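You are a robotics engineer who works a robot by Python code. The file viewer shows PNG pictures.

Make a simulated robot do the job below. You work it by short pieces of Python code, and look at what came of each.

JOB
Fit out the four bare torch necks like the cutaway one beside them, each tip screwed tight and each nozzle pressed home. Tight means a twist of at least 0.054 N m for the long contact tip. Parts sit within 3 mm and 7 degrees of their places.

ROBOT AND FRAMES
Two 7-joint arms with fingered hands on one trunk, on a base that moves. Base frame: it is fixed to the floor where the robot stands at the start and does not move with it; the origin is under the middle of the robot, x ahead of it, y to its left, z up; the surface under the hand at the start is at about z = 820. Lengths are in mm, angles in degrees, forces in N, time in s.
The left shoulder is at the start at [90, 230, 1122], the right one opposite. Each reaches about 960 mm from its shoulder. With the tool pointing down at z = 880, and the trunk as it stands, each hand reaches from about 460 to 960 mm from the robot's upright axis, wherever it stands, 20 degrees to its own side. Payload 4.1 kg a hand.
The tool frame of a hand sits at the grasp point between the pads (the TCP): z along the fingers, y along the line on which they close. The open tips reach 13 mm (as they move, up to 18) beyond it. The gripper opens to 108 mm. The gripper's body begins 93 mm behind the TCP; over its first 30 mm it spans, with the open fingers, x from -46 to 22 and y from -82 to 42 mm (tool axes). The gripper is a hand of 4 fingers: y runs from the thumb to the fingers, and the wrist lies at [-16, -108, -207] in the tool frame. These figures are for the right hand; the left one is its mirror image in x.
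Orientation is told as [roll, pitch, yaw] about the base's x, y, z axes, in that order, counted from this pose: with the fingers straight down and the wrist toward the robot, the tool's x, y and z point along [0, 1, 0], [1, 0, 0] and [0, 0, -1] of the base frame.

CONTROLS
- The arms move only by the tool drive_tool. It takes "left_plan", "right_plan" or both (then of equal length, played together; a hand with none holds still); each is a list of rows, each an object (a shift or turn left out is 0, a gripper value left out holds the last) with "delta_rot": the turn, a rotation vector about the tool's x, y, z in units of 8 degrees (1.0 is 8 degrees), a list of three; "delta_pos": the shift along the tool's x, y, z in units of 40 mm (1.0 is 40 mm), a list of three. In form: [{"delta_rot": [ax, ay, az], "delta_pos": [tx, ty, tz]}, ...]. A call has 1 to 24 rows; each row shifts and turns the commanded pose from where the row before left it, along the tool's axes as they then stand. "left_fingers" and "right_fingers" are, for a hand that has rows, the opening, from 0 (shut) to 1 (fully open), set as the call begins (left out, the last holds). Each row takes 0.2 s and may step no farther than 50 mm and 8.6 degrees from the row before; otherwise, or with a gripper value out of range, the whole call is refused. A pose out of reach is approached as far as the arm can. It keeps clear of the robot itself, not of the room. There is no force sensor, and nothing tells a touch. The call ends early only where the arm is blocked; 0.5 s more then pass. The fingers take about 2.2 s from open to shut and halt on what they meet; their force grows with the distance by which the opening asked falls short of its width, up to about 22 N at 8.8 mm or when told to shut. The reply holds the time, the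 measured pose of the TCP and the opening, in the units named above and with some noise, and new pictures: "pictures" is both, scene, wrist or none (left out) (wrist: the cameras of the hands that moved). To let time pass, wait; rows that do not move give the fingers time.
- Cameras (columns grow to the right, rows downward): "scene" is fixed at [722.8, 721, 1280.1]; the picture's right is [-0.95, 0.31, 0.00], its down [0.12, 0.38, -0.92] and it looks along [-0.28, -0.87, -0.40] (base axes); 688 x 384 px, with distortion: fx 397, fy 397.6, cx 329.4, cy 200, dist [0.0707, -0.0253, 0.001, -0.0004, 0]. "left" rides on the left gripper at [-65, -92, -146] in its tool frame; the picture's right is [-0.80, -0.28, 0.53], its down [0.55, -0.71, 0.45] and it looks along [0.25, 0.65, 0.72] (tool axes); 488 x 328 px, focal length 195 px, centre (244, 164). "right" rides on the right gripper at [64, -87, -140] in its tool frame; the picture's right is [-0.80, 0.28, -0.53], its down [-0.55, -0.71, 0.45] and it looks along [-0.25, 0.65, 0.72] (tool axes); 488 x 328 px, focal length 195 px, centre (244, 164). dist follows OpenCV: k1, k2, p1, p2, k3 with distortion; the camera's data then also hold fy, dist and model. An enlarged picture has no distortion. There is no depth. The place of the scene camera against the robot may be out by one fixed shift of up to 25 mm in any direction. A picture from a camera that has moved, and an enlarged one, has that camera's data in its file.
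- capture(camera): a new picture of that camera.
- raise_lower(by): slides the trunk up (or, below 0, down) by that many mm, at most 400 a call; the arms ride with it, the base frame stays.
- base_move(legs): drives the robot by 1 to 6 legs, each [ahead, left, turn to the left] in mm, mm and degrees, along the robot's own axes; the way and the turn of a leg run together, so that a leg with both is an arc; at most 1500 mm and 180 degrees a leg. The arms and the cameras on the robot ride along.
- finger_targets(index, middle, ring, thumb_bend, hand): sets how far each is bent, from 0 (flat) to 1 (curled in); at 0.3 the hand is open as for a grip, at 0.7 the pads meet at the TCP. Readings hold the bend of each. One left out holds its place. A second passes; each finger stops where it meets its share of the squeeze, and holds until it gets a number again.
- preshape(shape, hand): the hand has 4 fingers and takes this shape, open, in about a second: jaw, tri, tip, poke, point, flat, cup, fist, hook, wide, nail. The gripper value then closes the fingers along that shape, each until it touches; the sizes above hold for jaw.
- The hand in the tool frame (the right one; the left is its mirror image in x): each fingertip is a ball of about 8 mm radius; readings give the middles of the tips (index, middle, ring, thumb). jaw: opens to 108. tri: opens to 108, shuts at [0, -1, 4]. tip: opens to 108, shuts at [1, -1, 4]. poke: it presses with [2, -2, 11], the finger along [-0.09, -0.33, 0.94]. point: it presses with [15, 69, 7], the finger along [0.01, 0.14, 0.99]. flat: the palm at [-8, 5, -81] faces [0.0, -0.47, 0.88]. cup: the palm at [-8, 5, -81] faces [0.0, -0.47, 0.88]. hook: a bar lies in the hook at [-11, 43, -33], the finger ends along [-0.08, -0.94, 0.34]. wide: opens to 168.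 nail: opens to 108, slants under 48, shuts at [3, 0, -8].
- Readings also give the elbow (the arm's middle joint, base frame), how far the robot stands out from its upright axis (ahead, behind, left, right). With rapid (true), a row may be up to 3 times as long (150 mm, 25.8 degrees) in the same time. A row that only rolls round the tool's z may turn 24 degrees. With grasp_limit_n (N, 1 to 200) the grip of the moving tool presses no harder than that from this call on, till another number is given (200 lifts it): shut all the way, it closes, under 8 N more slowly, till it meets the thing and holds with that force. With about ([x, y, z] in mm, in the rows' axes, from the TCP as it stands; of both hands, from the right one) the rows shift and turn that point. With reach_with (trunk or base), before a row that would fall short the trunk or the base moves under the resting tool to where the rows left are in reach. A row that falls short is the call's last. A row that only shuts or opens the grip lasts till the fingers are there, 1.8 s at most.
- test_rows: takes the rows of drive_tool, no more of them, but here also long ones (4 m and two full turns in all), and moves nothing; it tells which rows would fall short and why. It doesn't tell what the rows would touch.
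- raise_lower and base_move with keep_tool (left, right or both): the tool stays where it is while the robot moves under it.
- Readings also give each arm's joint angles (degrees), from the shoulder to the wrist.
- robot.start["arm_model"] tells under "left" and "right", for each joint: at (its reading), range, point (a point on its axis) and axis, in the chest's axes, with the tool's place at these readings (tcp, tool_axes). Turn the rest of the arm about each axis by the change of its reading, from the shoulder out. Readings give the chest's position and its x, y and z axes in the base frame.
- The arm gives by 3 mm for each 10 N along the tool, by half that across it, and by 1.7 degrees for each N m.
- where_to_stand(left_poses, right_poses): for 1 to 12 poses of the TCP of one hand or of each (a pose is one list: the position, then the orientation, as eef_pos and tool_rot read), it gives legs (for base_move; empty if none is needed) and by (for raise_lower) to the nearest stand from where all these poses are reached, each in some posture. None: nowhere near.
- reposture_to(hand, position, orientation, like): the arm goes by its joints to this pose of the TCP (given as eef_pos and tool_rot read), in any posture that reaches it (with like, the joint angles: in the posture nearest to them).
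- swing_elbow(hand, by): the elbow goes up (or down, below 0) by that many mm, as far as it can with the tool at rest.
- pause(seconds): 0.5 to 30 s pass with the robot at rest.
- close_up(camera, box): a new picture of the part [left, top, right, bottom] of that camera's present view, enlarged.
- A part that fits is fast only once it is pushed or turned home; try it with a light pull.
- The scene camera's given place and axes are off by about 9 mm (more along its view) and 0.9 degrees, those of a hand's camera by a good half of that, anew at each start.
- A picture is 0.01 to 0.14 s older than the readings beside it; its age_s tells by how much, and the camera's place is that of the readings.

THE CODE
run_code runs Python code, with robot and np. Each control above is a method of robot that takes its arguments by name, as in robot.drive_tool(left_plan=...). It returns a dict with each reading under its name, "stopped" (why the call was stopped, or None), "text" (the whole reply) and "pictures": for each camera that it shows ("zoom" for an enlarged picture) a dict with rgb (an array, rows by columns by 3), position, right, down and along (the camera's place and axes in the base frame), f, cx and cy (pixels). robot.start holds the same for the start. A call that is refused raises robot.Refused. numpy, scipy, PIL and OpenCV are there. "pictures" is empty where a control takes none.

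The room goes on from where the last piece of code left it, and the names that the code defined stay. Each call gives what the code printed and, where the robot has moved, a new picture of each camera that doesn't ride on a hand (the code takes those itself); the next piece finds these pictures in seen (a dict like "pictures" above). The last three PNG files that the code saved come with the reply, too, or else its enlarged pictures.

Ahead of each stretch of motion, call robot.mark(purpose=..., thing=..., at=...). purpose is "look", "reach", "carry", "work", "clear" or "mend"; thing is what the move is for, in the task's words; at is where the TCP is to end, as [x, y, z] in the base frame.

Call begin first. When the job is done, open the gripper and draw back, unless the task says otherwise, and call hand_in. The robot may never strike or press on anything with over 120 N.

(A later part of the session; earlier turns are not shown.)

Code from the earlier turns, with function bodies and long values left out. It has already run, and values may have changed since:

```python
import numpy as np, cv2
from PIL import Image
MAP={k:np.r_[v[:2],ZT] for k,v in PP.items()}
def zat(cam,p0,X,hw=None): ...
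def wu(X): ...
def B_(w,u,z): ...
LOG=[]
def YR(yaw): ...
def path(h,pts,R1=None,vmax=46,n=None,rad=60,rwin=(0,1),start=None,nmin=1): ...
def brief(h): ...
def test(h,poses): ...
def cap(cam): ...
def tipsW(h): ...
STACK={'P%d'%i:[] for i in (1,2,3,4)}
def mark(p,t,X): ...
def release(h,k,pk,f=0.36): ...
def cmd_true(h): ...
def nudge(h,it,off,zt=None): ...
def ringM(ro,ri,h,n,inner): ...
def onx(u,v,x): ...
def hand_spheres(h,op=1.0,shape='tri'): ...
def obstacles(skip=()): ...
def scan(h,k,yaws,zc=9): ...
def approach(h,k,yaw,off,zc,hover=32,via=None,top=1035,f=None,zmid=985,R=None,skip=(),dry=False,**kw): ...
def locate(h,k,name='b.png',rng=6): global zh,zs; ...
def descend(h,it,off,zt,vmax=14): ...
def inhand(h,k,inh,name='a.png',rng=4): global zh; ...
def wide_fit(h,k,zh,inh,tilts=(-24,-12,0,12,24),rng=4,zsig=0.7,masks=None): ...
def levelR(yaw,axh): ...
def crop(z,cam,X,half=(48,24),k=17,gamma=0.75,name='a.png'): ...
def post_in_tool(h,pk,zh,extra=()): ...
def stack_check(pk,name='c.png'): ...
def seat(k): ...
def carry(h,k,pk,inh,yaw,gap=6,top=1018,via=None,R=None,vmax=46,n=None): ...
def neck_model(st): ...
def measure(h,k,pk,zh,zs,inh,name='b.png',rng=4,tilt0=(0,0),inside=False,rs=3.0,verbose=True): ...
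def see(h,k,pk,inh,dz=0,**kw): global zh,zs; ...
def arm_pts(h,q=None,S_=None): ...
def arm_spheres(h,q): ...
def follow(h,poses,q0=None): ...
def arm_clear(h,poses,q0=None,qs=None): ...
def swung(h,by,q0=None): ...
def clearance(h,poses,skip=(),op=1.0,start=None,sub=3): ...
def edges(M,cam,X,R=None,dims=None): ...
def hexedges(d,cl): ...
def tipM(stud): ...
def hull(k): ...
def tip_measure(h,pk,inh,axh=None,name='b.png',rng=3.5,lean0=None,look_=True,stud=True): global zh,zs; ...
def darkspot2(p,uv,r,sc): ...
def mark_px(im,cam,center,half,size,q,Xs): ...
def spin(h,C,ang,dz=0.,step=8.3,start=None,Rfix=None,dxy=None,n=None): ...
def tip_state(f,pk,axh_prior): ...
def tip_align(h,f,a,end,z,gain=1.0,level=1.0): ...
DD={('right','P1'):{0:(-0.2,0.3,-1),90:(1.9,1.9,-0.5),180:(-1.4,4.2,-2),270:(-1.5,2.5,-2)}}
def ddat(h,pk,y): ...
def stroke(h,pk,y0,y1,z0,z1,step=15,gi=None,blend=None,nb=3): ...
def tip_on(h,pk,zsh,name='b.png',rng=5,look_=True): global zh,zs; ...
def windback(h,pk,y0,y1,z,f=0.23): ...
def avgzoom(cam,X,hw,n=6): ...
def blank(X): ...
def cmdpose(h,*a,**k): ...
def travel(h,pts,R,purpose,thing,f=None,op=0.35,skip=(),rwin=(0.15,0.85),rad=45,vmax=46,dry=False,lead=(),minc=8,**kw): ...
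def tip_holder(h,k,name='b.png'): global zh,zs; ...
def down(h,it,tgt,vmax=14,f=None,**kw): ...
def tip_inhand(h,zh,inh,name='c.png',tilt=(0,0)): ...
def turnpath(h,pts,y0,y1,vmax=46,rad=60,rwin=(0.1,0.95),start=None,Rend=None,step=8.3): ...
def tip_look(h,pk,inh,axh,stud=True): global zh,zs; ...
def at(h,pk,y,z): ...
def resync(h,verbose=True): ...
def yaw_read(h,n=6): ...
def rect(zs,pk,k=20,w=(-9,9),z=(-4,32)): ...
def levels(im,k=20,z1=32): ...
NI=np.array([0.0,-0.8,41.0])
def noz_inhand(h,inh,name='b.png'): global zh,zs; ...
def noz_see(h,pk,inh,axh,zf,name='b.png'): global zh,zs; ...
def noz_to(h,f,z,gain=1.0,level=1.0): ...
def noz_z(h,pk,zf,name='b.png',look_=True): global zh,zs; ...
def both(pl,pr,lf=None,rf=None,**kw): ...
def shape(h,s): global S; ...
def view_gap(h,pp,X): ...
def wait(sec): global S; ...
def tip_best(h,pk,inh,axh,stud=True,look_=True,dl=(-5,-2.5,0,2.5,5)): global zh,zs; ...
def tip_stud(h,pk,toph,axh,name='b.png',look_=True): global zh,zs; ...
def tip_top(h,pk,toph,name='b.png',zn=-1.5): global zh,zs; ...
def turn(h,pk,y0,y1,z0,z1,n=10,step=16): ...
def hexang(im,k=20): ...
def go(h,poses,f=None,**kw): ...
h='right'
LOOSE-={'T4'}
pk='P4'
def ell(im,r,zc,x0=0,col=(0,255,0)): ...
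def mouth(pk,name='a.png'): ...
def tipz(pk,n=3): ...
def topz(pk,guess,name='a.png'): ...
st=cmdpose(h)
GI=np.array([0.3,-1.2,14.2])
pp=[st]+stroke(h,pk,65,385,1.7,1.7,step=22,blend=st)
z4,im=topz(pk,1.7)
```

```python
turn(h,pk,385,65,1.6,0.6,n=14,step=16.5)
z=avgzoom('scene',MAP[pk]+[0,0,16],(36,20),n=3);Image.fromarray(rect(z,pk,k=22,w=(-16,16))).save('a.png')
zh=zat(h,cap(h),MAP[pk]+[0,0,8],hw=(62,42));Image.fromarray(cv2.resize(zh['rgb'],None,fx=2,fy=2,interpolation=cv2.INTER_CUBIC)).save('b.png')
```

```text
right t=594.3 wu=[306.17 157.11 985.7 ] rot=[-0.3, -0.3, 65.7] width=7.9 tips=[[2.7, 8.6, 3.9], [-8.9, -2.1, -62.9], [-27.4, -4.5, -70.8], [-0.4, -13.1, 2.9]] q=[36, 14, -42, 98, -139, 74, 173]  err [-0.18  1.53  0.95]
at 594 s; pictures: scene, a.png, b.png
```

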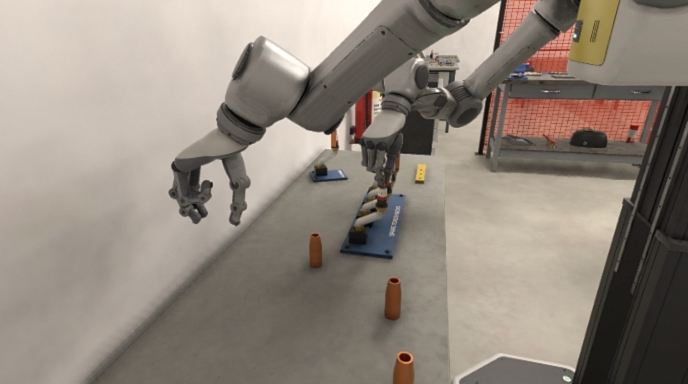

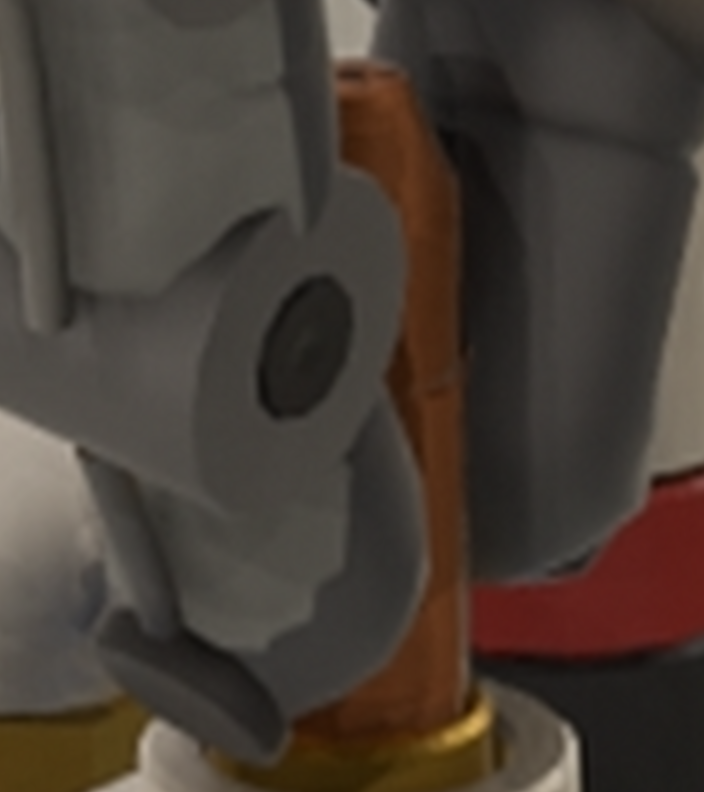

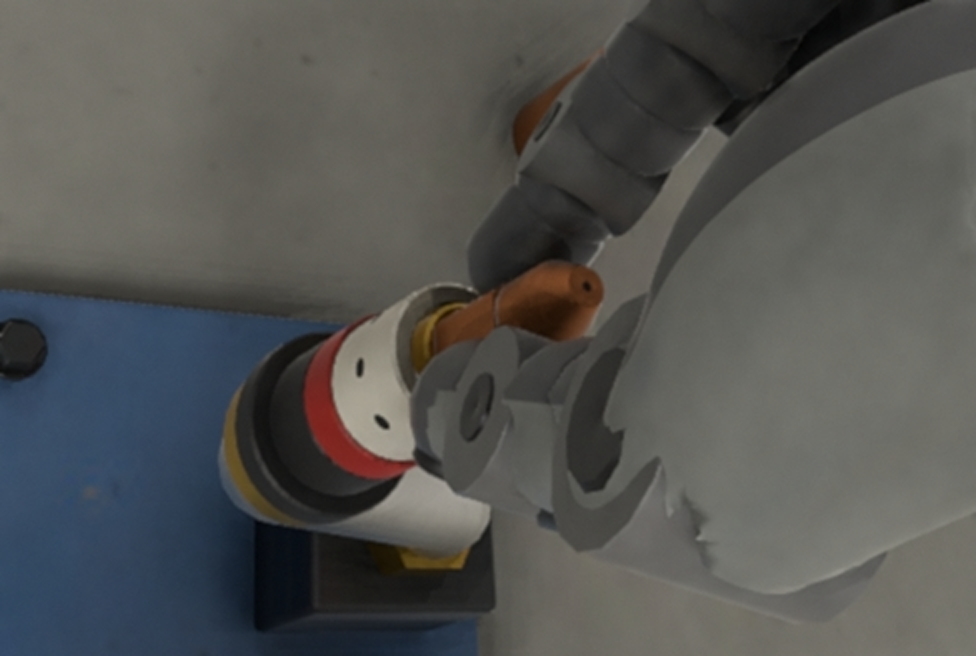

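```python
windback(h,pk,65,192,0.65,f=0.22)
z=avgzoom('scene',MAP[pk]+[0,0,16],(36,20),n=6);imA=rect(z,pk);print('hex',hexang(imA),levels(imA),'shoulder',topz(pk,0.65)[0])
r=tip_on(h,pk,0.65)
```

```text
right t=597.4 wu=[303.9  158.28 984.8 ] rot=[-0.3, 0.0, -167.6] width=23.2 tips=[[1.4, 18.8, 5.7], [-9.3, -4.4, -50.8], [-26.9, -7.7, -60.1], [-0.9, -20.4, 3.0]] q=[72, 1, -76, 45, -81, 102, 45]  err [ 1.14  0.47 -0.61]
hex 1.5 [np.float64(28.38), np.float64(13.84), np.float64(-1.96)] shoulder 0.65
 shoulder over neck 1.12 shoulder in tool [ 1.6  -1.29 14.09] dd [-0.4   1.24 -1.62] neck rms 0.15 [209] res [0.09 0.16]
at 597 s; pictures: scene, a.png, b.png
```

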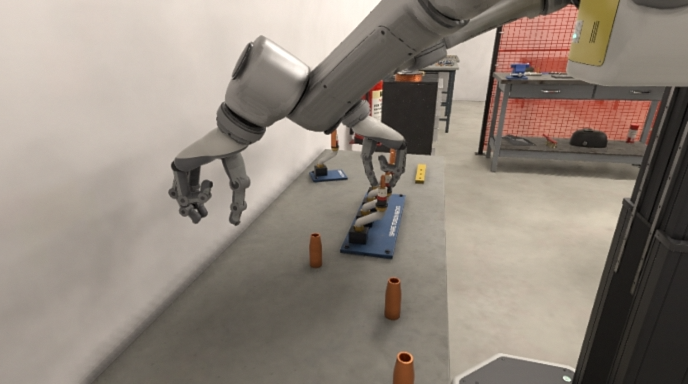

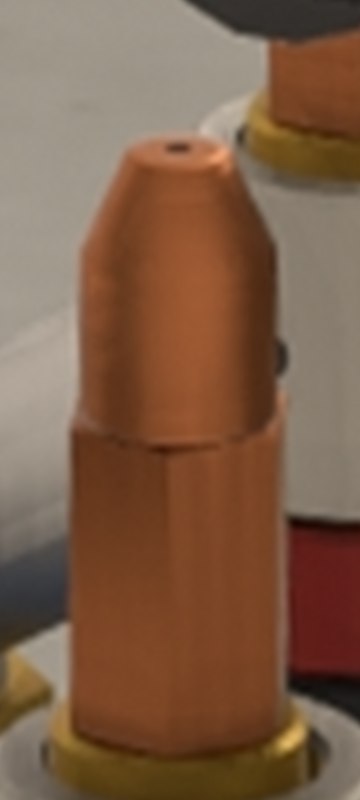

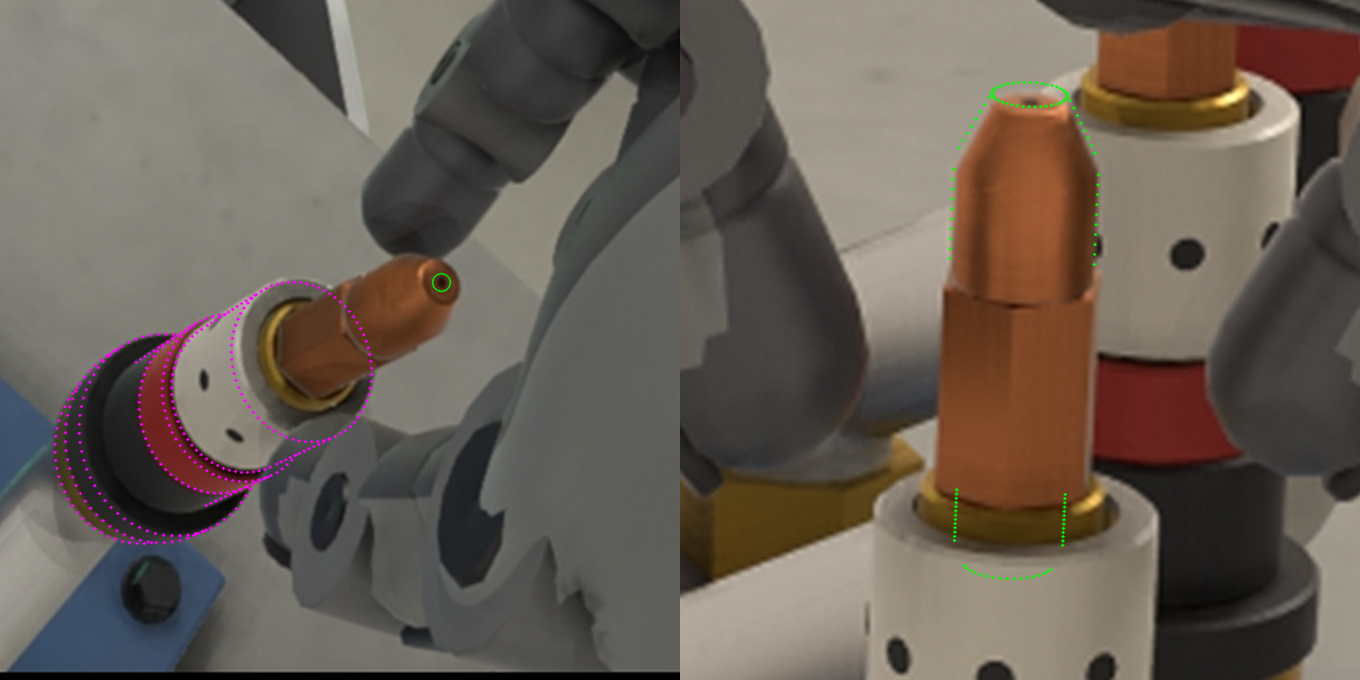

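```python
DD[(h,pk)].update({180:(-0.5,1.5,-1.4),195:(-0.45,1.3,-1.5),140:(0.1,1.4,-1.3)})
p0=at(h,pk,186,0.65)
pp=[p0,p0,p0]+stroke(h,pk,186,138,0.65,0.6,step=8,blend=p0)
mark('work','screw the contact tip tight',pp[-1][0])
go(h,[p0],f=0.2)
go(h,[p0]+stroke(h,pk,186,138,0.65,0.6,step=8,blend=p0),f=0,grasp_limit_n=200)
z=avgzoom('scene',MAP[pk]+[0,0,16],(36,20),n=6);imB=rect(z,pk)
zh=zat(h,cap(h),MAP[pk]+[0,0,8],hw=(62,42))
Image.fromarray(np.hstack([imA,imB,rect(z,pk,k=20,w=(-18,18))])).save('a.png');Image.fromarray(cv2.resize(zh['rgb'],None,fx=2,fy=2,interpolation=cv2.INTER_CUBIC)).save('b.png')
```

```text
right t=598.0 wu=[303.46 156.35 985.6 ] rot=[-0.3, 0.2, -173.3] width=22.3 tips=[[-0.2, 18.2, 3.7], [-9.3, -4.4, -50.8], [-26.9, -7.7, -60.1], [-1.8, -19.4, 2.8]] q=[71, 2, -74, 47, -80, 100, 50]  err [ 0.41 -0.51  0.37]
right t=601.1 wu=[305.97 159.12 984.4 ] rot=[-0.5, 0.1, 139.0] width=5.9 tips=[[3.1, 5.9, 4.1], [-8.8, -3.1, -62.8], [-27.2, -4.1, -71.5], [0.0, -13.8, 3.3]] q=[62, 14, -67, 66, -81, 77, 94]  err [ 1.78  1.45 -0.92]
at 601 s; pictures: scene, a.png, b.png
```

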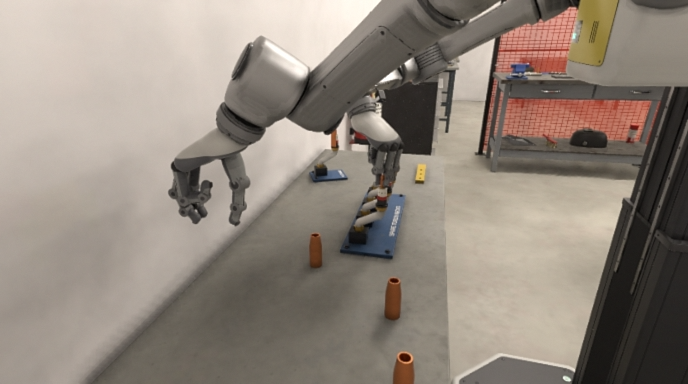

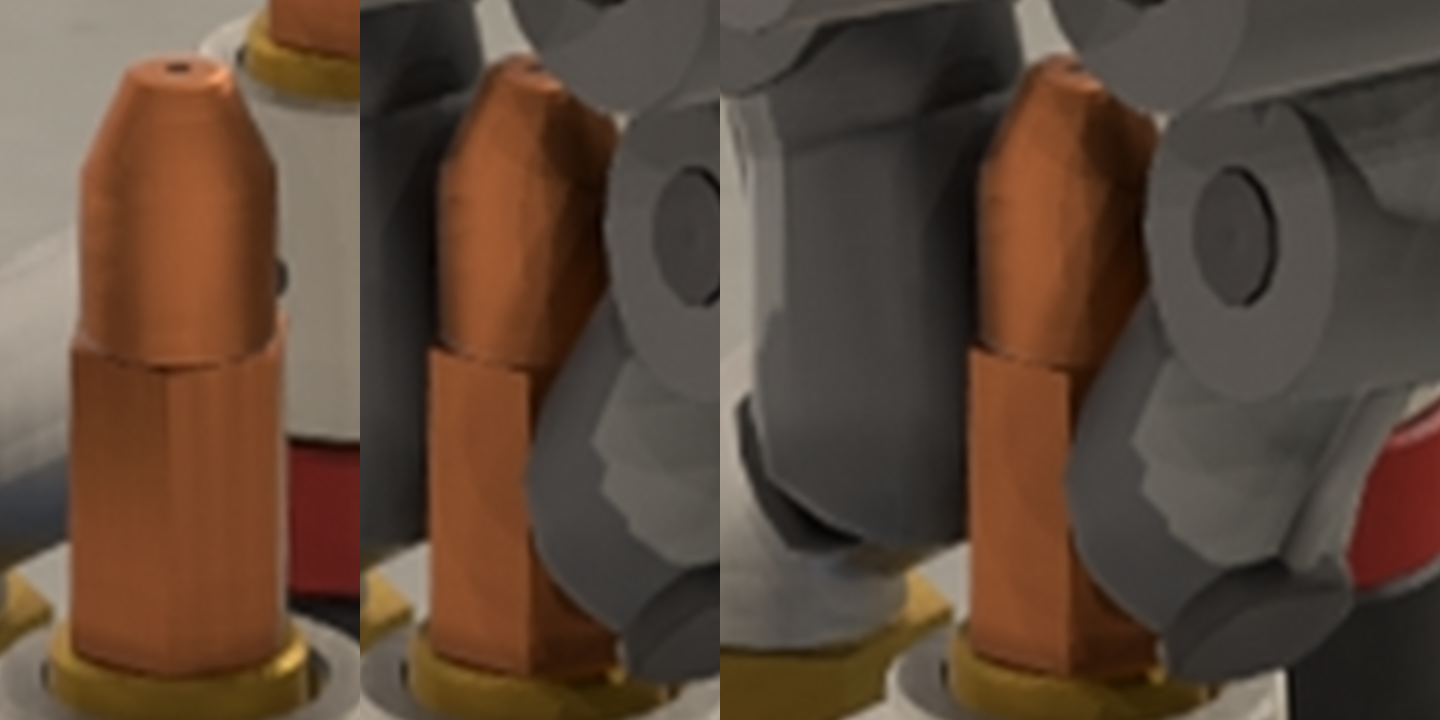

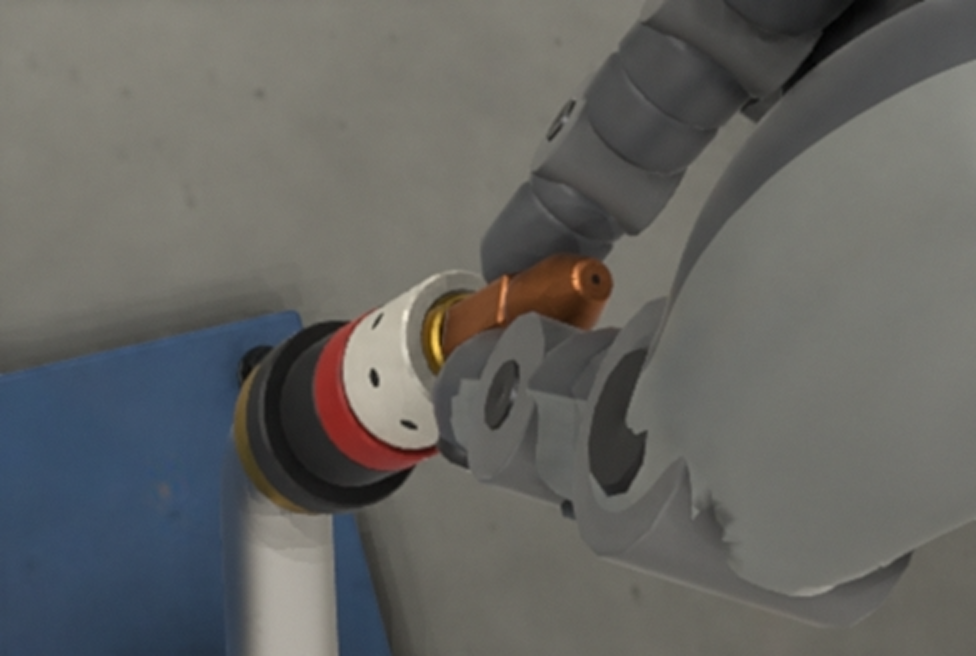

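```python
STACK['P4'].append('T')
prev=None
for i,L in enumerate(LOG):
    r=L[2]
    if 'left_eef_pos' not in r: continue
    p=wu(np.array(r['left_eef_pos']))
    if i>95 and (prev is None or np.linalg.norm(p-prev)>4):
        if (abs(p[1]+115)<15 and p[2]>960) or (abs(r['left_grip_width']-26)<6 and p[2]<1000) : print(i,r['time_s'],np.round(p),np.round(r['left_tool_rot']),r['left_grip_width'],np.round(r['left_joint angles']))
    prev=p
print(brief('left'),NI,{k:np.round(wu(MAP[k]),1) for k in ('N1','N2','N3','N4') if k in MAP})
```

```text
146 372.9 [568. 305. 835.] [  0.   0. -42.] 31.9 [ 54.  42. -93.  66.  32. -24.  71.]
169 410.6 [507. 516. 834.] [ -0.   0. -22.] 29.9 [ 45.  58. -89.  68.  24. -22.  86.]
172 414.7 [506. 517. 833.] [ -0.   0. -22.] 25.0 [ 44.  58. -88.  68.  24. -22.  86.]
left t=601.1 wu=[ 520.16  482.37 1025.5 ] rot=[0.0, 0.1, -0.2] width=45.9 tips=[[-10.4, 30.0, 3.5], [9.1, 29.6, 4.7], [27.2, -6.7, -59.8], [3.2, -31.4, 3.0]] q=[63, 75, -91, 96, 47, -32, 64]  [ 0.  -0.8 41. ] {'N1': array([532. , -69.8, 821.3]), 'N2': array([428.5, 266.7, 821.3]), 'N3': array([248.9, 394.7, 821.3]), 'N4': array([216.6, 564.8, 821.3])}
at 601 s; pictures: none, as the robot has not moved
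```

```python
for i in range(100,135):
    r=LOG[i][2]
    if 'left_eef_pos' not in r: continue
    out=[]
    for s in ('left','right'):
        out.append('%s %s yaw %.0f w %.1f %s'%(s[0],np.round(wu(np.array(r[s+'_eef_pos']))),r[s+'_tool_rot'][2]+32.3,r[s+'_grip_width'],r[s+'_shape']))
    print(i,r['time_s'],*out)
```

```text
100 235.8 l [ 540.  376. 1004.] yaw 0 w 39.3 tri r [ 298. -114.  986.] yaw 0 w 0.0 tri
101 236.7 l [ 542.  377. 1000.] yaw 0 w 39.3 tri r [ 308. -116.  985.] yaw 0 w 99.9 tip
102 249.9 l [ 540.  376. 1002.] yaw 0 w 39.3 tri r [ 307. -116.  984.] yaw 42 w 26.2 tip
103 252.2 l [ 541.  376. 1002.] yaw 0 w 39.3 tri r [ 308. -118.  986.] yaw 1 w 5.5 tip
104 256.1 l [ 540.  374. 1003.] yaw 0 w 39.3 tri r [ 239. -370.  880.] yaw 30 w 31.7 tip
105 258.1 l [ 540.  375. 1003.] yaw 0 w 39.3 tri r [ 242. -370.  844.] yaw 30 w 21.5 tip
106 259.4 l [ 540.  375. 1003.] yaw 0 w 39.3 tri r [ 242. -370.  844.] yaw 30 w 7.9 tip
107 260.7 l [ 540.  375. 1003.] yaw 0 w 39.3 tri r [ 241. -369.  868.] yaw 30 w 9.3 tip
108 265.8 l [ 540.  378. 1003.] yaw 0 w 39.3 tri r [ 303.  -23. 1004.] yaw 180 w 3.4 tip
109 266.7 l [ 540.  378. 1003.] yaw 0 w 39.3 tri r [304. -20. 994.] yaw 180 w 2.5 tip
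110 267.4 l [ 540.  378. 1003.] yaw 0 w 39.3 tri r [304. -17. 993.] yaw 180 w 3.0 tip
111 268.5 l [ 540.  378. 1003.] yaw 0 w 39.3 tri r [306. -17. 990.] yaw 180 w 3.3 tip
112 271.6 l [ 540.  378. 1003.] yaw 0 w 39.3 tri r [315. -25. 989.] yaw 90 w 3.3 tip
113 273.4 l [ 540.  377. 1003.] yaw 0 w 39.3 tri r [308. -24. 990.] yaw 92 w 21.4 tip
114 278.8 l [ 540.  378. 1003.] yaw 0 w 39.3 tri r [306. -27. 989.] yaw -50 w 4.5 tip
115 284.0 l [ 540.  378. 1003.] yaw 0 w 39.3 tri r [305. -25. 990.] yaw -75 w 21.6 tip
116 289.9 l [ 540.  378. 1002.] yaw 0 w 39.3 tri r [307. -27. 988.] yaw -45 w 6.8 tip
117 295.0 l [ 540.  378. 1003.] yaw 0 w 39.3 tri r [305. -25. 991.] yaw -75 w 22.0 tip
118 301.1 l [ 540.  378. 1003.] yaw 0 w 39.3 tri r [307. -26. 989.] yaw -45 w 6.4 tip
119 306.1 l [ 540.  378. 1003.] yaw 0 w 39.3 tri r [303. -27. 987.] yaw -75 w 25.6 tip
120 311.8 l [ 540.  377. 1003.] yaw 0 w 39.3 tri r [307. -27. 989.] yaw -44 w 3.9 tip
121 316.9 l [ 540.  378. 1002.] yaw 0 w 39.3 tri r [304. -28. 987.] yaw -68 w 23.5 tip
122 322.9 l [ 540.  377. 1002.] yaw 0 w 39.3 tri r [305. -30. 986.] yaw -47 w 9.8 tip
123 325.7 l [ 540.  378. 1002.] yaw 0 w 39.3 tri r [307. -25. 985.] yaw 62 w 24.4 tip
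124 329.0 l [ 540.  377. 1002.] yaw 0 w 39.3 tri r [308. -29. 984.] yaw 5 w 3.9 tip
125 333.2 l [ 540.  377. 1002.] yaw 0 w 39.3 tri r [531. -71. 922.] yaw 55 w 43.6 tip
126 334.1 l [ 540.  377. 1002.] yaw 0 w 39.3 tri r [531. -71. 922.] yaw 55 w 101.8 tri
127 335.9 l [ 540.  377. 1002.] yaw 0 w 39.3 tri r [534. -68. 860.] yaw 55 w 45.7 tri
128 337.4 l [ 540.  377. 1002.] yaw 0 w 39.3 tri r [534. -69. 860.] yaw 55 w 19.1 tri
129 338.9 l [ 540.  377. 1002.] yaw 0 w 39.3 tri r [534. -69. 892.] yaw 55 w 18.2 tri
130 341.9 l [ 540.  376. 1002.] yaw 0 w 39.3 tri r [ 310. -115. 1048.] yaw 45 w 18.2 tri
131 343.4 l [ 540.  376. 1002.] yaw 0 w 39.3 tri r [ 309. -114. 1014.] yaw 45 w 18.2 tri
132 345.1 l [ 540.  376. 1002.] yaw 0 w 39.3 tri r [ 309. -113.  999.] yaw 45 w 18.9 tri
133 346.5 l [ 540.  376. 1002.] yaw 0 w 39.3 tri r [ 309. -114.  987.] yaw 45 w 18.9 tri
134 348.4 l [ 541.  376. 1002.] yaw 0 w 39.3 tri r [ 309. -115.  975.] yaw 45 w 16.5 tri
at 601 s; pictures: none, as the robot has not moved
```

```python
sr=cmdpose('right');sl=cmdpose('left')
YN=-20;Rn=YR(YN)
hvN=MAP['N2']-Rn@NI+[0,0,60]
pr=[sr,sr,sr]+turnpath('right',[sr[0]+[0,0,80],B_(270,-60,1075),B_(225,-330,1030)],138,40,rwin=(0.2,1.0),start=sr,rad=50)
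print(len(pr),test('right',pr)[:300],clearance('right',pr,skip=('P4',),op=1.0,start=sr),np.round(follow('right',pr)[-1]))
n=len(pr);lead=6
pl=[sl]*lead+path('left',[B_(450,300,1010),hvN],Rn,n=n-lead,rad=60,start=sl)
print(len(pl),test('left',pl)[:60],clearance('left',pl,op=0.45,start=sl),np.round(follow('left',pl)[-1]))
print([round(float(np.linalg.norm(a[0]-b[0]))) for a,b in zip(pl,pr)])
print(view_gap('left',pl,MAP['N2']+[0,0,30]))
```

```text
18 every row is in reach
right fingertips at the last pose, as now bent (base frame): [[24.0, -399.0, 1024.0], [17.0, -411.0, 1091.0], [18.0, -429.0, 1099.0], [5.0, -404.0, 1025.0]] [('P1', (49.7, 12)), ('P3', (49.8, 41)), ('P2', (55.3, 34)), ('P4n', (55.5, 34)), ('arm:P1', (140.5, 0))] [  8.  98. -44. 118. -82.  19. 155.]
18 every row is in reach
left fingertips at the last pose, as n [('N2', (16.8, 34)), ('P4', (73.2, 57)), ('wall', (73.8, 19)), ('P4n', (100.8, 0)), ('arm:P4', (140.8, 0))] [ 51.  61. -90. 108.  18. -40.  76.]
[390, 390, 390, 389, 390, 417, 450, 471, 485, 499, 512, 526, 541, 563, 592, 618, 634, 640]
(162.0, array([ 51.,  61., -90., 108.,  18., -40.,  76.]))
at 601 s; pictures: scene
```

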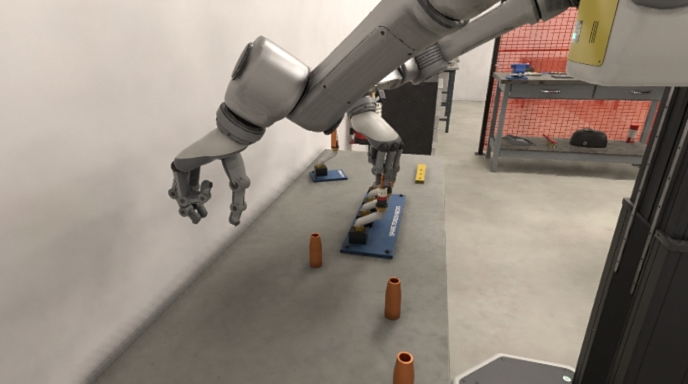

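```python
mark('reach','second nozzle (the right hand draws back from the tip)',pl[-1][0])
r=both(pl,pr,lf=0.45,rf=1.0,grasp_limit_n=200)
print(r['stopped'],r['text'][:150])
h='left'
it=locate(h,'N2');print(it)
print('T4 shoulder',topz('P4',0.65)[0],'T3',topz('P3',0.65,'c.png')[0])
```

```text
left t=608.1 wu=[429.29 268.8  924.3 ] rot=[0.2, 0.1, -20.1] width=49.2 tips=[[-10.3, 32.6, 3.9], [8.3, 32.0, 3.8], [27.2, -6.7, -59.8], [2.4, -32.9, 2.9]] q=[51, 61, -89, 108, 19, -39, 75]  err [0.03 2.37 1.99]
right t=608.1 wu=[ 229.57 -329.08 1029.  ] rot=[0.0, -0.5, 40.7] width=105.5 tips=[[-0.2, 60.8, 3.2], [-9.2, -3.8, -50.9], [-26.7, -8.0, -59.8], [-6.5, -61.2, 2.3]] q=[8, 97, -43, 118, -83, 20, 155]  err [ 4.57  0.92 -1.  ]
None time_s: 608.1
left_eef_pos: [506.5, -1.3, 924.3]
left_tool_rot: [0.2, 0.1, -52.3]
left_grip_width: 49.2
left_shape: tri
left_bend: [0.52, 0.52, 0.95, 
part in tool [ -2.04  -0.48 101.54] on plane [ -1.66   0.05 102.96] rms 0.12 [242] vs map [ 0.75 -0.39  1.42]
[ -1.89  -0.27 102.11]
T4 shoulder 0.6 T3 0.1
at 608 s; pictures: scene, b.png, a.png, c.png
```

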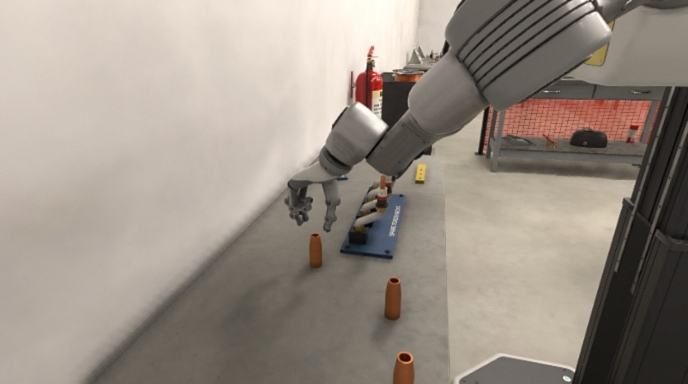

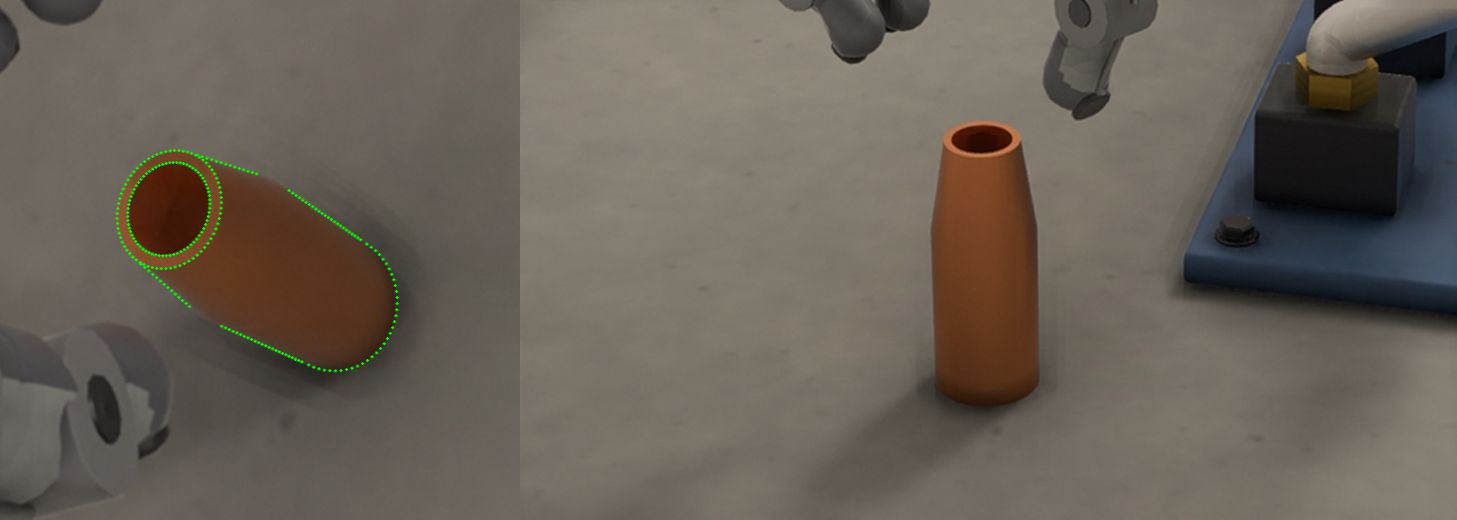

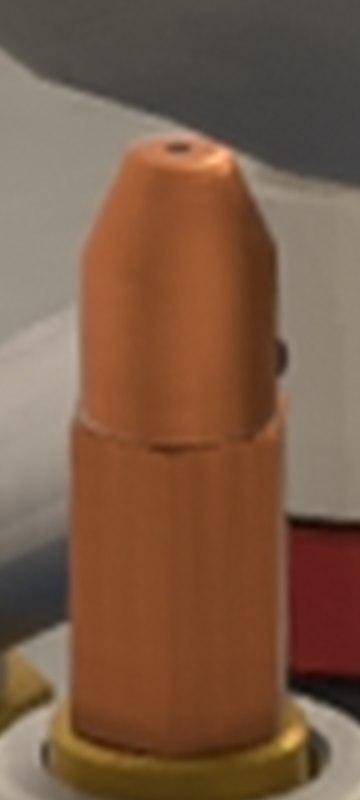

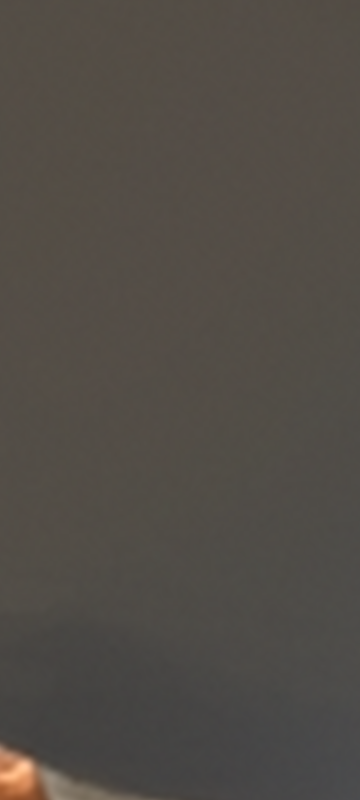

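```python
Pc,Rc=cmdpose(h);tg=Pc+Rc@(it-NI)
pp=path(h,[tg],Rc,vmax=18,start=(Pc,Rc));print(clearance(h,pp,skip=('N2',),op=0.45,start=(Pc,Rc)))
mark('reach','second nozzle',tg)
down(h,it,NI,vmax=18,f=0.42)
it=locate(h,'N2');print(it)
```

```text
[('P4', (43.3, 57)), ('P4n', (82.3, 0)), ('arm:N3', (106.9, 0)), ('arm:P4', (115.4, 0)), ('P3', (132.9, 57))]
left t=609.7 wu=[428.57 266.57 863.  ] rot=[0.1, 0.1, -20.1] width=46.9 tips=[[-9.2, 29.2, 3.5], [8.2, 31.9, 3.9], [27.2, -6.7, -59.8], [3.1, -30.2, 2.8]] q=[45, 55, -88, 98, 13, -36, 76]  err [-0.55  2.1   1.8 ]
part in tool [ 0.61 -1.35 40.  ] on plane [ 1.43 -0.27 42.18] rms 0.11 [202] vs map [-0.17 -0.28  2.19]
[ 0.94 -0.91 40.87]
at 610 s; pictures: scene, b.png
```

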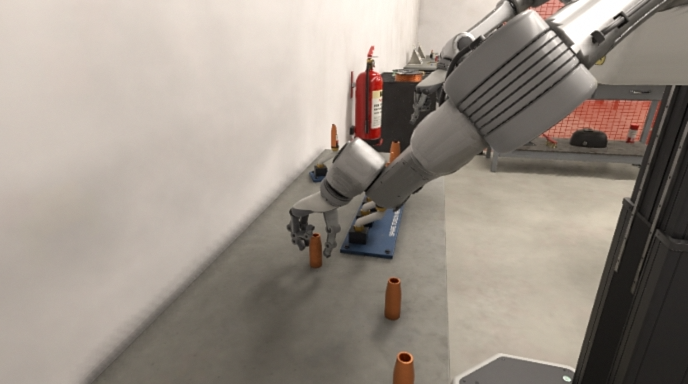

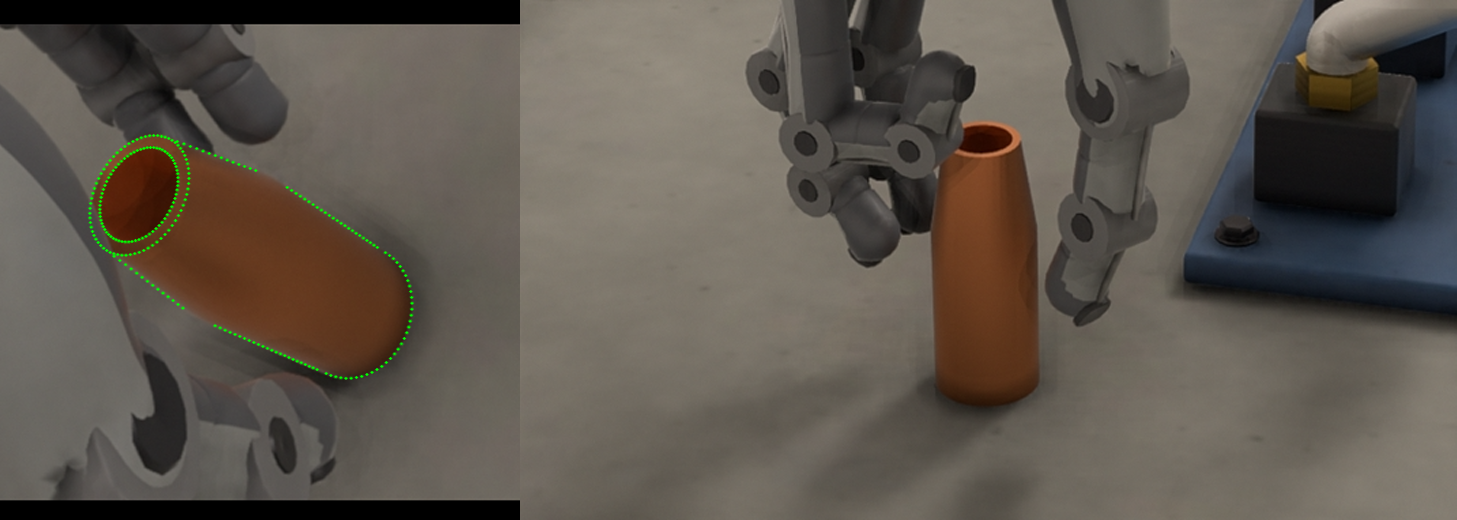

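```python
st=cmdpose(h)
go(h,[st],f=0,grasp_limit_n=8)
mark('carry','second nozzle',st[0]+[0,0,30])
go(h,[(st[0]+[0,0,z],st[1]) for z in (5,16,30)])
LOOSE-={'N2'}
inh,axh=noz_inhand(h,np.array([0.5,-0.8,41]))
```

```text
left t=611.4 wu=[428.58 266.93 863.5 ] rot=[0.2, 0.1, -20.1] width=22.4 tips=[[-8.9, 16.4, 3.5], [9.1, 16.6, 3.8], [27.5, -7.0, -62.4], [1.3, -21.7, 2.3]] q=[45, 55, -88, 98, 13, -36, 76]  err [-0.54  2.46  2.3 ]
left t=612.5 wu=[428.52 267.02 892.1 ] rot=[0.2, 0.0, -20.1] width=20.9 tips=[[-10.2, 16.1, 3.8], [9.0, 16.3, 3.2], [26.8, -4.3, -69.4], [1.0, -21.1, 2.7]] q=[48, 58, -88, 103, 16, -38, 75]  err [-0.59  2.54  0.9 ]
 in hand [ 0.32 -3.06 40.84] lean in hand [-0.14  0.12] lean (w,u) [ 0.04 -0.36] scene [ 0.11 -0.45] [185] [228] 0.09 0.09
at 613 s; pictures: scene, b.png
```

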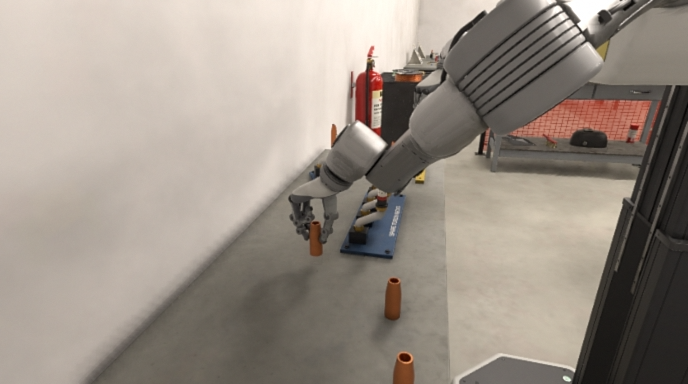

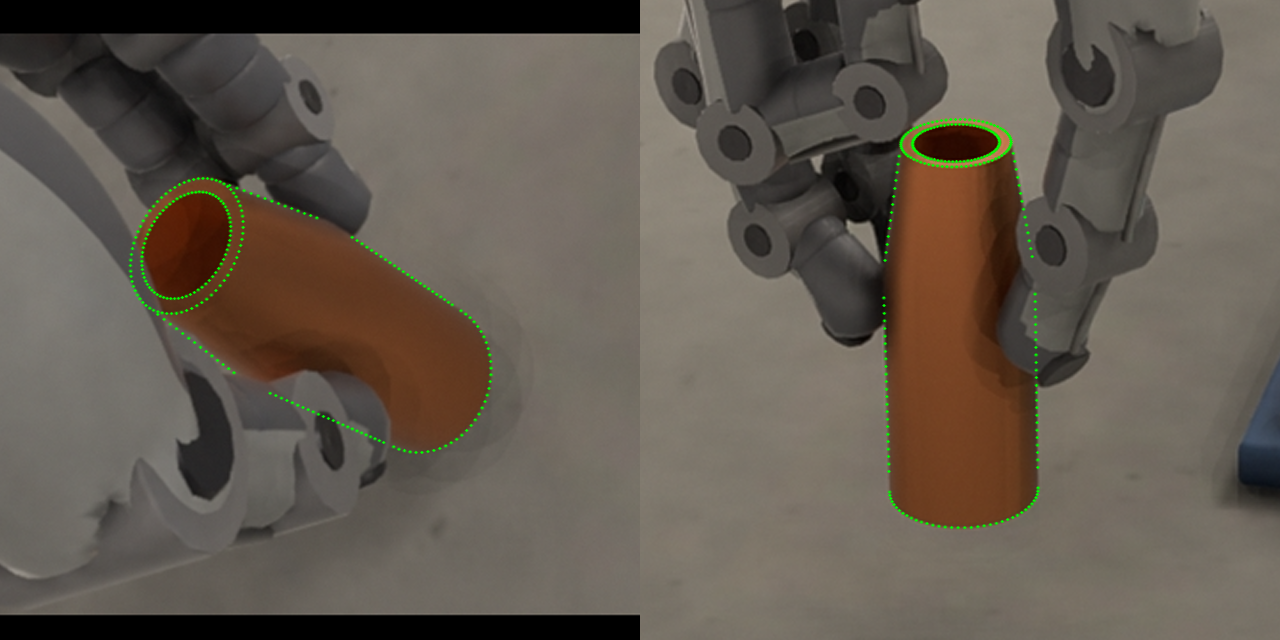

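```python
pk='P2';st=cmdpose(h)
for yaw in (0,-20,-35,-50):
    Rl=levelR(yaw,axh);hv=MAP[pk]+[0,0,38]-Rl@inh
    pp=path(h,[B_(425,255,1050),B_(330,20,1078),hv],Rl,rad=60,start=st)
    dn=[(hv+[0,0,-z],Rl) for z in (30,60,86)]
    print(yaw,len(pp),test(h,pp+dn).split('\n')[0][:100],clearance(h,pp+dn,skip=(pk,),op=0.42,start=st)[:4],view_gap(h,pp,MAP[pk]+[0,0,60]),view_gap(h,pp+dn,MAP[pk]+[0,0,0]))
print(DD.keys())
for i in range(len(LOG)):
    r=LOG[i][2]
    if 'left_eef_pos' in r:
        p=wu(np.array(r['left_eef_pos']))
        if abs(p[0]-305)<12 and p[2]<1010 and abs(p[1]+25)<12: print(i,np.round(p),np.round(r['left_tool_rot'][2]+32.3),np.round(r['left_joint angles']))
```

```text
0 13 every row is in reach [('P2n', (33.6, 34)), ('P3', (43.4, 31)), ('P4', (54.4, 57)), ('P1', (60.4, 0))] (80.0, array([  68.,   24.,  -88.,  125.,   30., -102.,  113.])) (72.0, array([ 62.,  22., -95., 116.,  21., -94., 114.]))
-20 13 every row is in reach [('P2n', (33.6, 34)), ('P3', (47.1, 31)), ('P1', (50.8, 3)), ('P4', (54.8, 57))] (88.0, array([ 69.,  30., -90., 127.,  27., -86.,  97.])) (74.0, array([ 62.,  27., -97., 118.,  17., -79.,  98.]))
-35 13 every row is in reach [('P2n', (33.6, 34)), ('P1', (40.4, 7)), ('P3', (41.9, 41)), ('P4', (55.0, 57))] (99.0, array([ 70.,  34., -92., 127.,  27., -72.,  85.])) (77.0, array([ 63.,  31., -97., 118.,  17., -67.,  85.]))
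-50 13 every row is in reach [('P1', (31.4, 7)), ('P3', (31.8, 41)), ('P2n', (33.6, 34)), ('P4', (55.3, 57))] (117.0, array([ 73.,  38., -94., 126.,  30., -58.,  71.])) (87.0, array([ 64.,  34., -97., 117.,  21., -54.,  71.]))
dict_keys([('right', 'P1'), ('right', 'P2'), ('right', 'P3'), ('right', 'P4')])
at 613 s; pictures: scene
```

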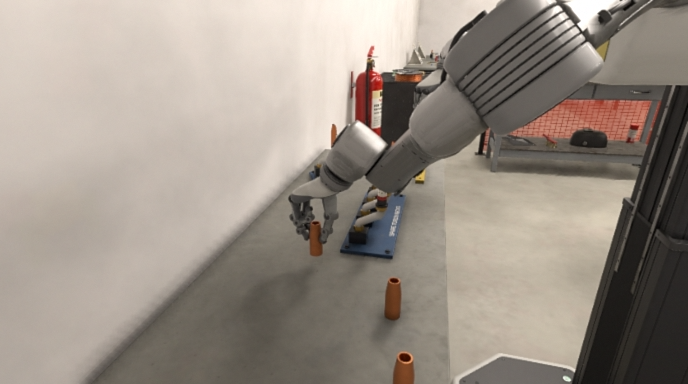

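```python
Rl=levelR(-20,axh);hv=MAP[pk]+[0,0,37]-Rl@inh
ok=travel(h,[B_(425,255,1050),B_(330,20,1078),hv],Rl,'carry','second nozzle',op=0.2,skip=(pk,),rad=60)
f=noz_see(h,pk,inh,axh,37)
```

```text
rows 13 clear [('P4', (54.8, 57)), ('P3', (56.1, 34)), ('P1', (65.4, 0)), ('P4n', (86.6, 0))] every row is in reach
left t=615.8 wu=[ 307.15  -25.91 1050.5 ] rot=[-0.3, -0.1, -20.0] width=20.4 tips=[[-10.2, 16.1, 3.8], [9.0, 16.3, 3.2], [27.3, -5.1, -71.2], [1.0, -21.1, 2.7]] q=[69, 30, -91, 127, 26, -85, 98]  err [-1.42  0.32  0.84]
 foot-neck [-0.45 -0.26 34.99] lean [-0.01 -0.29] hand [ 0.3  -0.26] scene [ 0.25 -3.29] rms 0.11 0.25 [190] [238] 
 in hand [ 0.5  -2.77 41.18] gap 0.09 single [-0.36 -0.3  35.18] neck [ 0.03 -0.08  2.05] 0.23 [264]
at 616 s; pictures: scene, b.png
```

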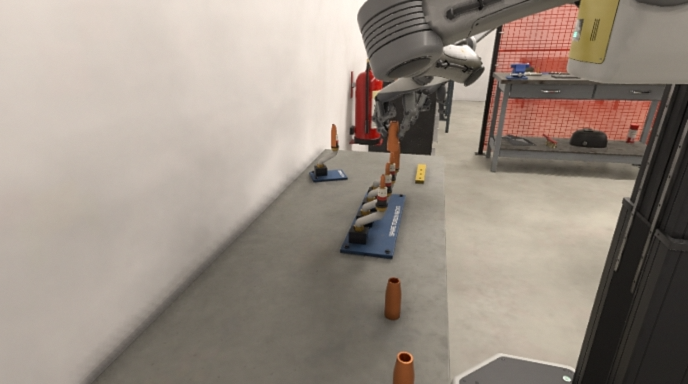

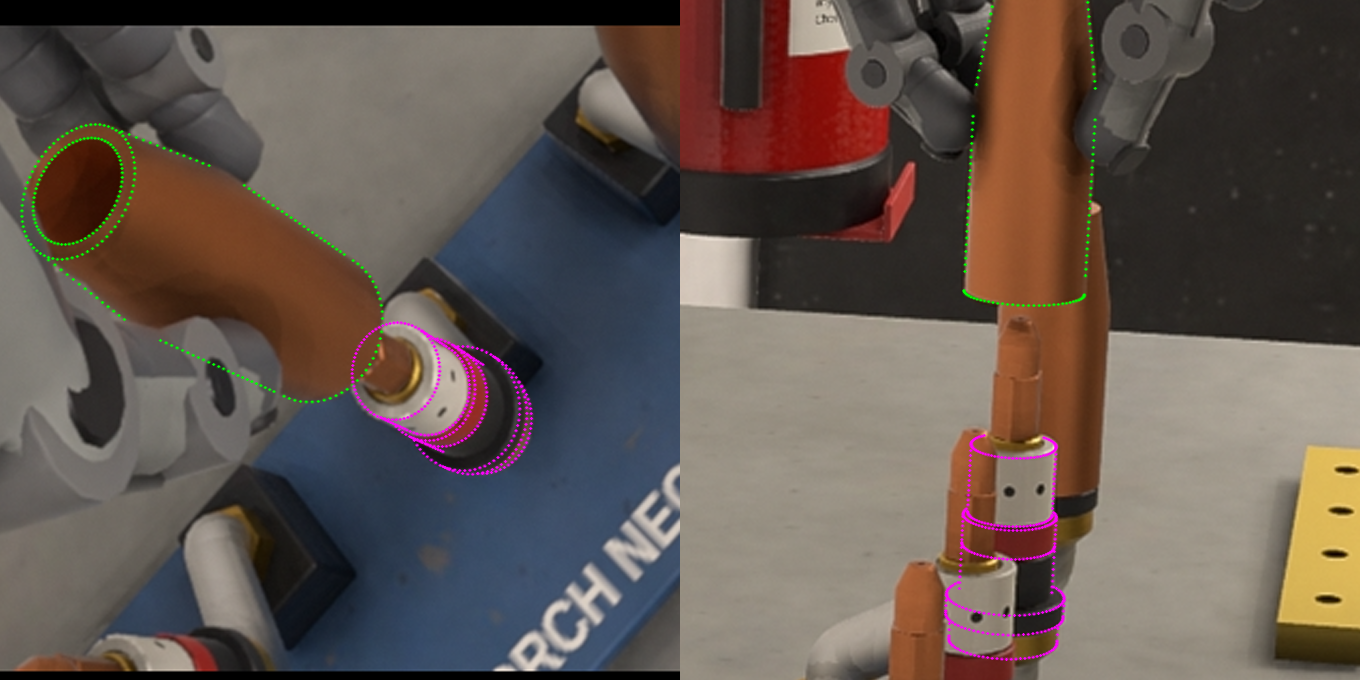

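```python
def noz_go(f,z,gain=1.0,level=1.0,vmax=12,purpose='carry',thing='nozzle',**kw):
    st=cmdpose(h);t=noz_to(h,f,z,gain,level);d=t[0]-st[0]
    pp=path(h,[st[0]+np.r_[d[:2],d[2]*0.35],t[0]],t[1],vmax=vmax,rad=5,rwin=(0,0.6),start=st)
    mark(purpose,thing,t[0]);go(h,pp,**kw)
noz_go(f,2.5,thing='second nozzle')
f=noz_see(h,pk,f['inh'],f['axh'],2.5)
```

```text
left t=617.0 wu=[ 311.32  -25.77 1016.6 ] rot=[-0.2, -0.1, -20.0] width=20.4 tips=[[-10.2, 16.1, 3.8], [9.0, 16.3, 3.2], [27.3, -5.1, -71.2], [1.0, -21.1, 2.7]] q=[66, 29, -93, 124, 22, -83, 97]  err [ 2.3  -0.01 -0.57]
 foot-neck [ 2.38 -0.66  2.63] lean [ 0.26 -0.27] hand [ 0.16 -0.28] scene [ 0.58 -3.23] rms 0.12 0.27 [188] [214] 
 in hand [ 0.57 -2.75 41.21] gap 0.36 single [ 2.77 -0.67  2.8 ] neck [ 0.15 -1.88  2.27] 0.21 [230]
at 617 s; pictures: scene, b.png
```

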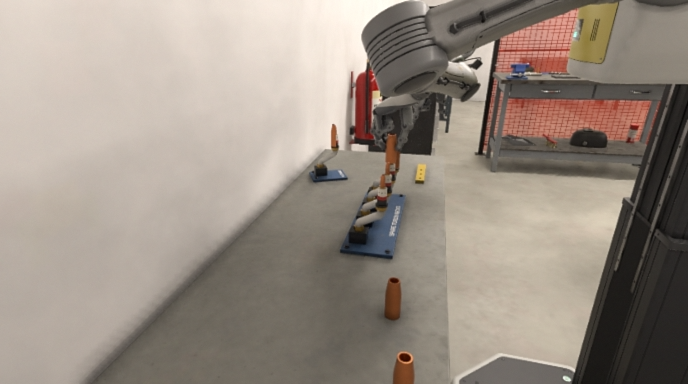

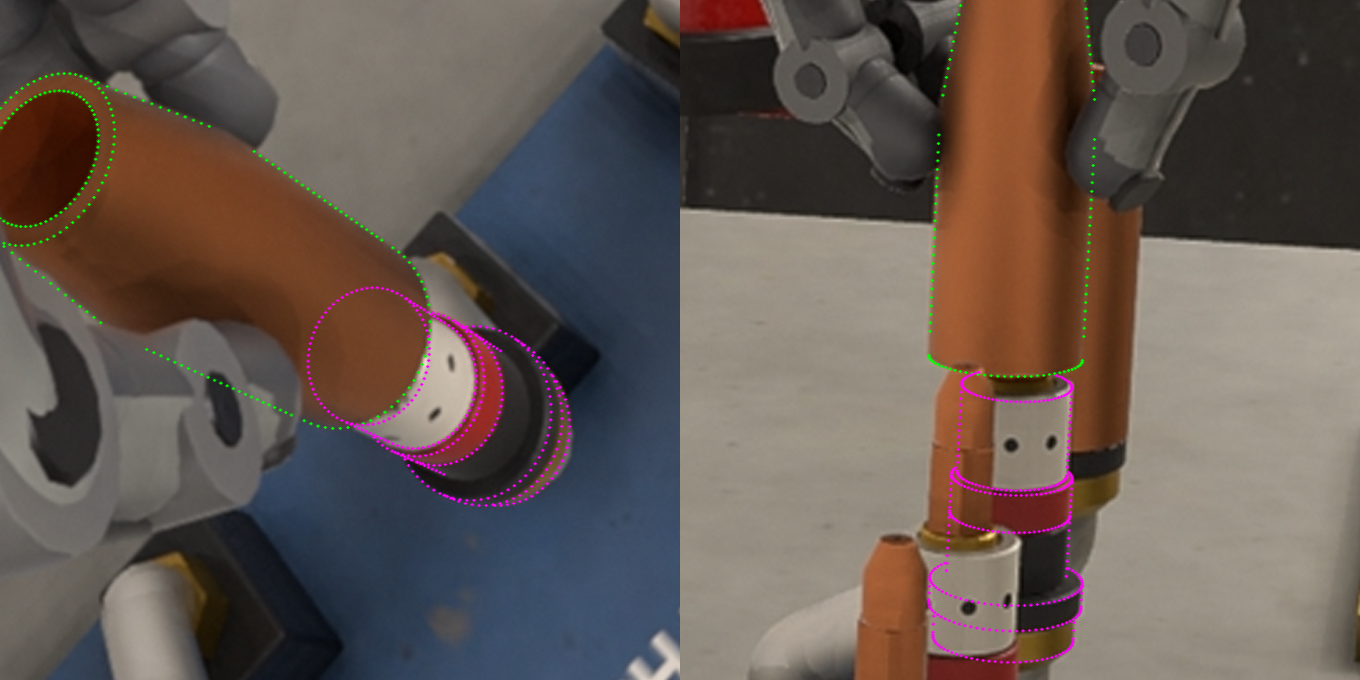

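```python
t=noz_to(h,f,0.5,1.0,0.0);mark('carry','second nozzle',t[0]);go(h,[t])
f=noz_see(h,pk,f['inh'],f['axh'],0.5)
```

```text
left t=617.6 wu=[ 306.94  -25.57 1015.7 ] rot=[-0.3, -0.1, -20.0] width=20.4 tips=[[-10.2, 16.1, 3.8], [9.0, 16.3, 3.2], [27.3, -5.1, -71.2], [1.0, -21.1, 2.7]] q=[66, 29, -93, 124, 22, -83, 97]  err [ 0.29 -0.47  0.65]
 foot-neck [-0.71 -0.38  0.75] lean [ 0.32 -0.32] hand [ 0.19 -0.33] scene [ 0.62 -3.23] rms 0.12 0.27 [188] [222] 
 in hand [ 0.58 -2.77 41.19] gap 0.51 single [-0.14 -0.38  0.89] neck [0.4  0.45 1.85] 0.2 [210]
at 618 s; pictures: scene, b.png
```

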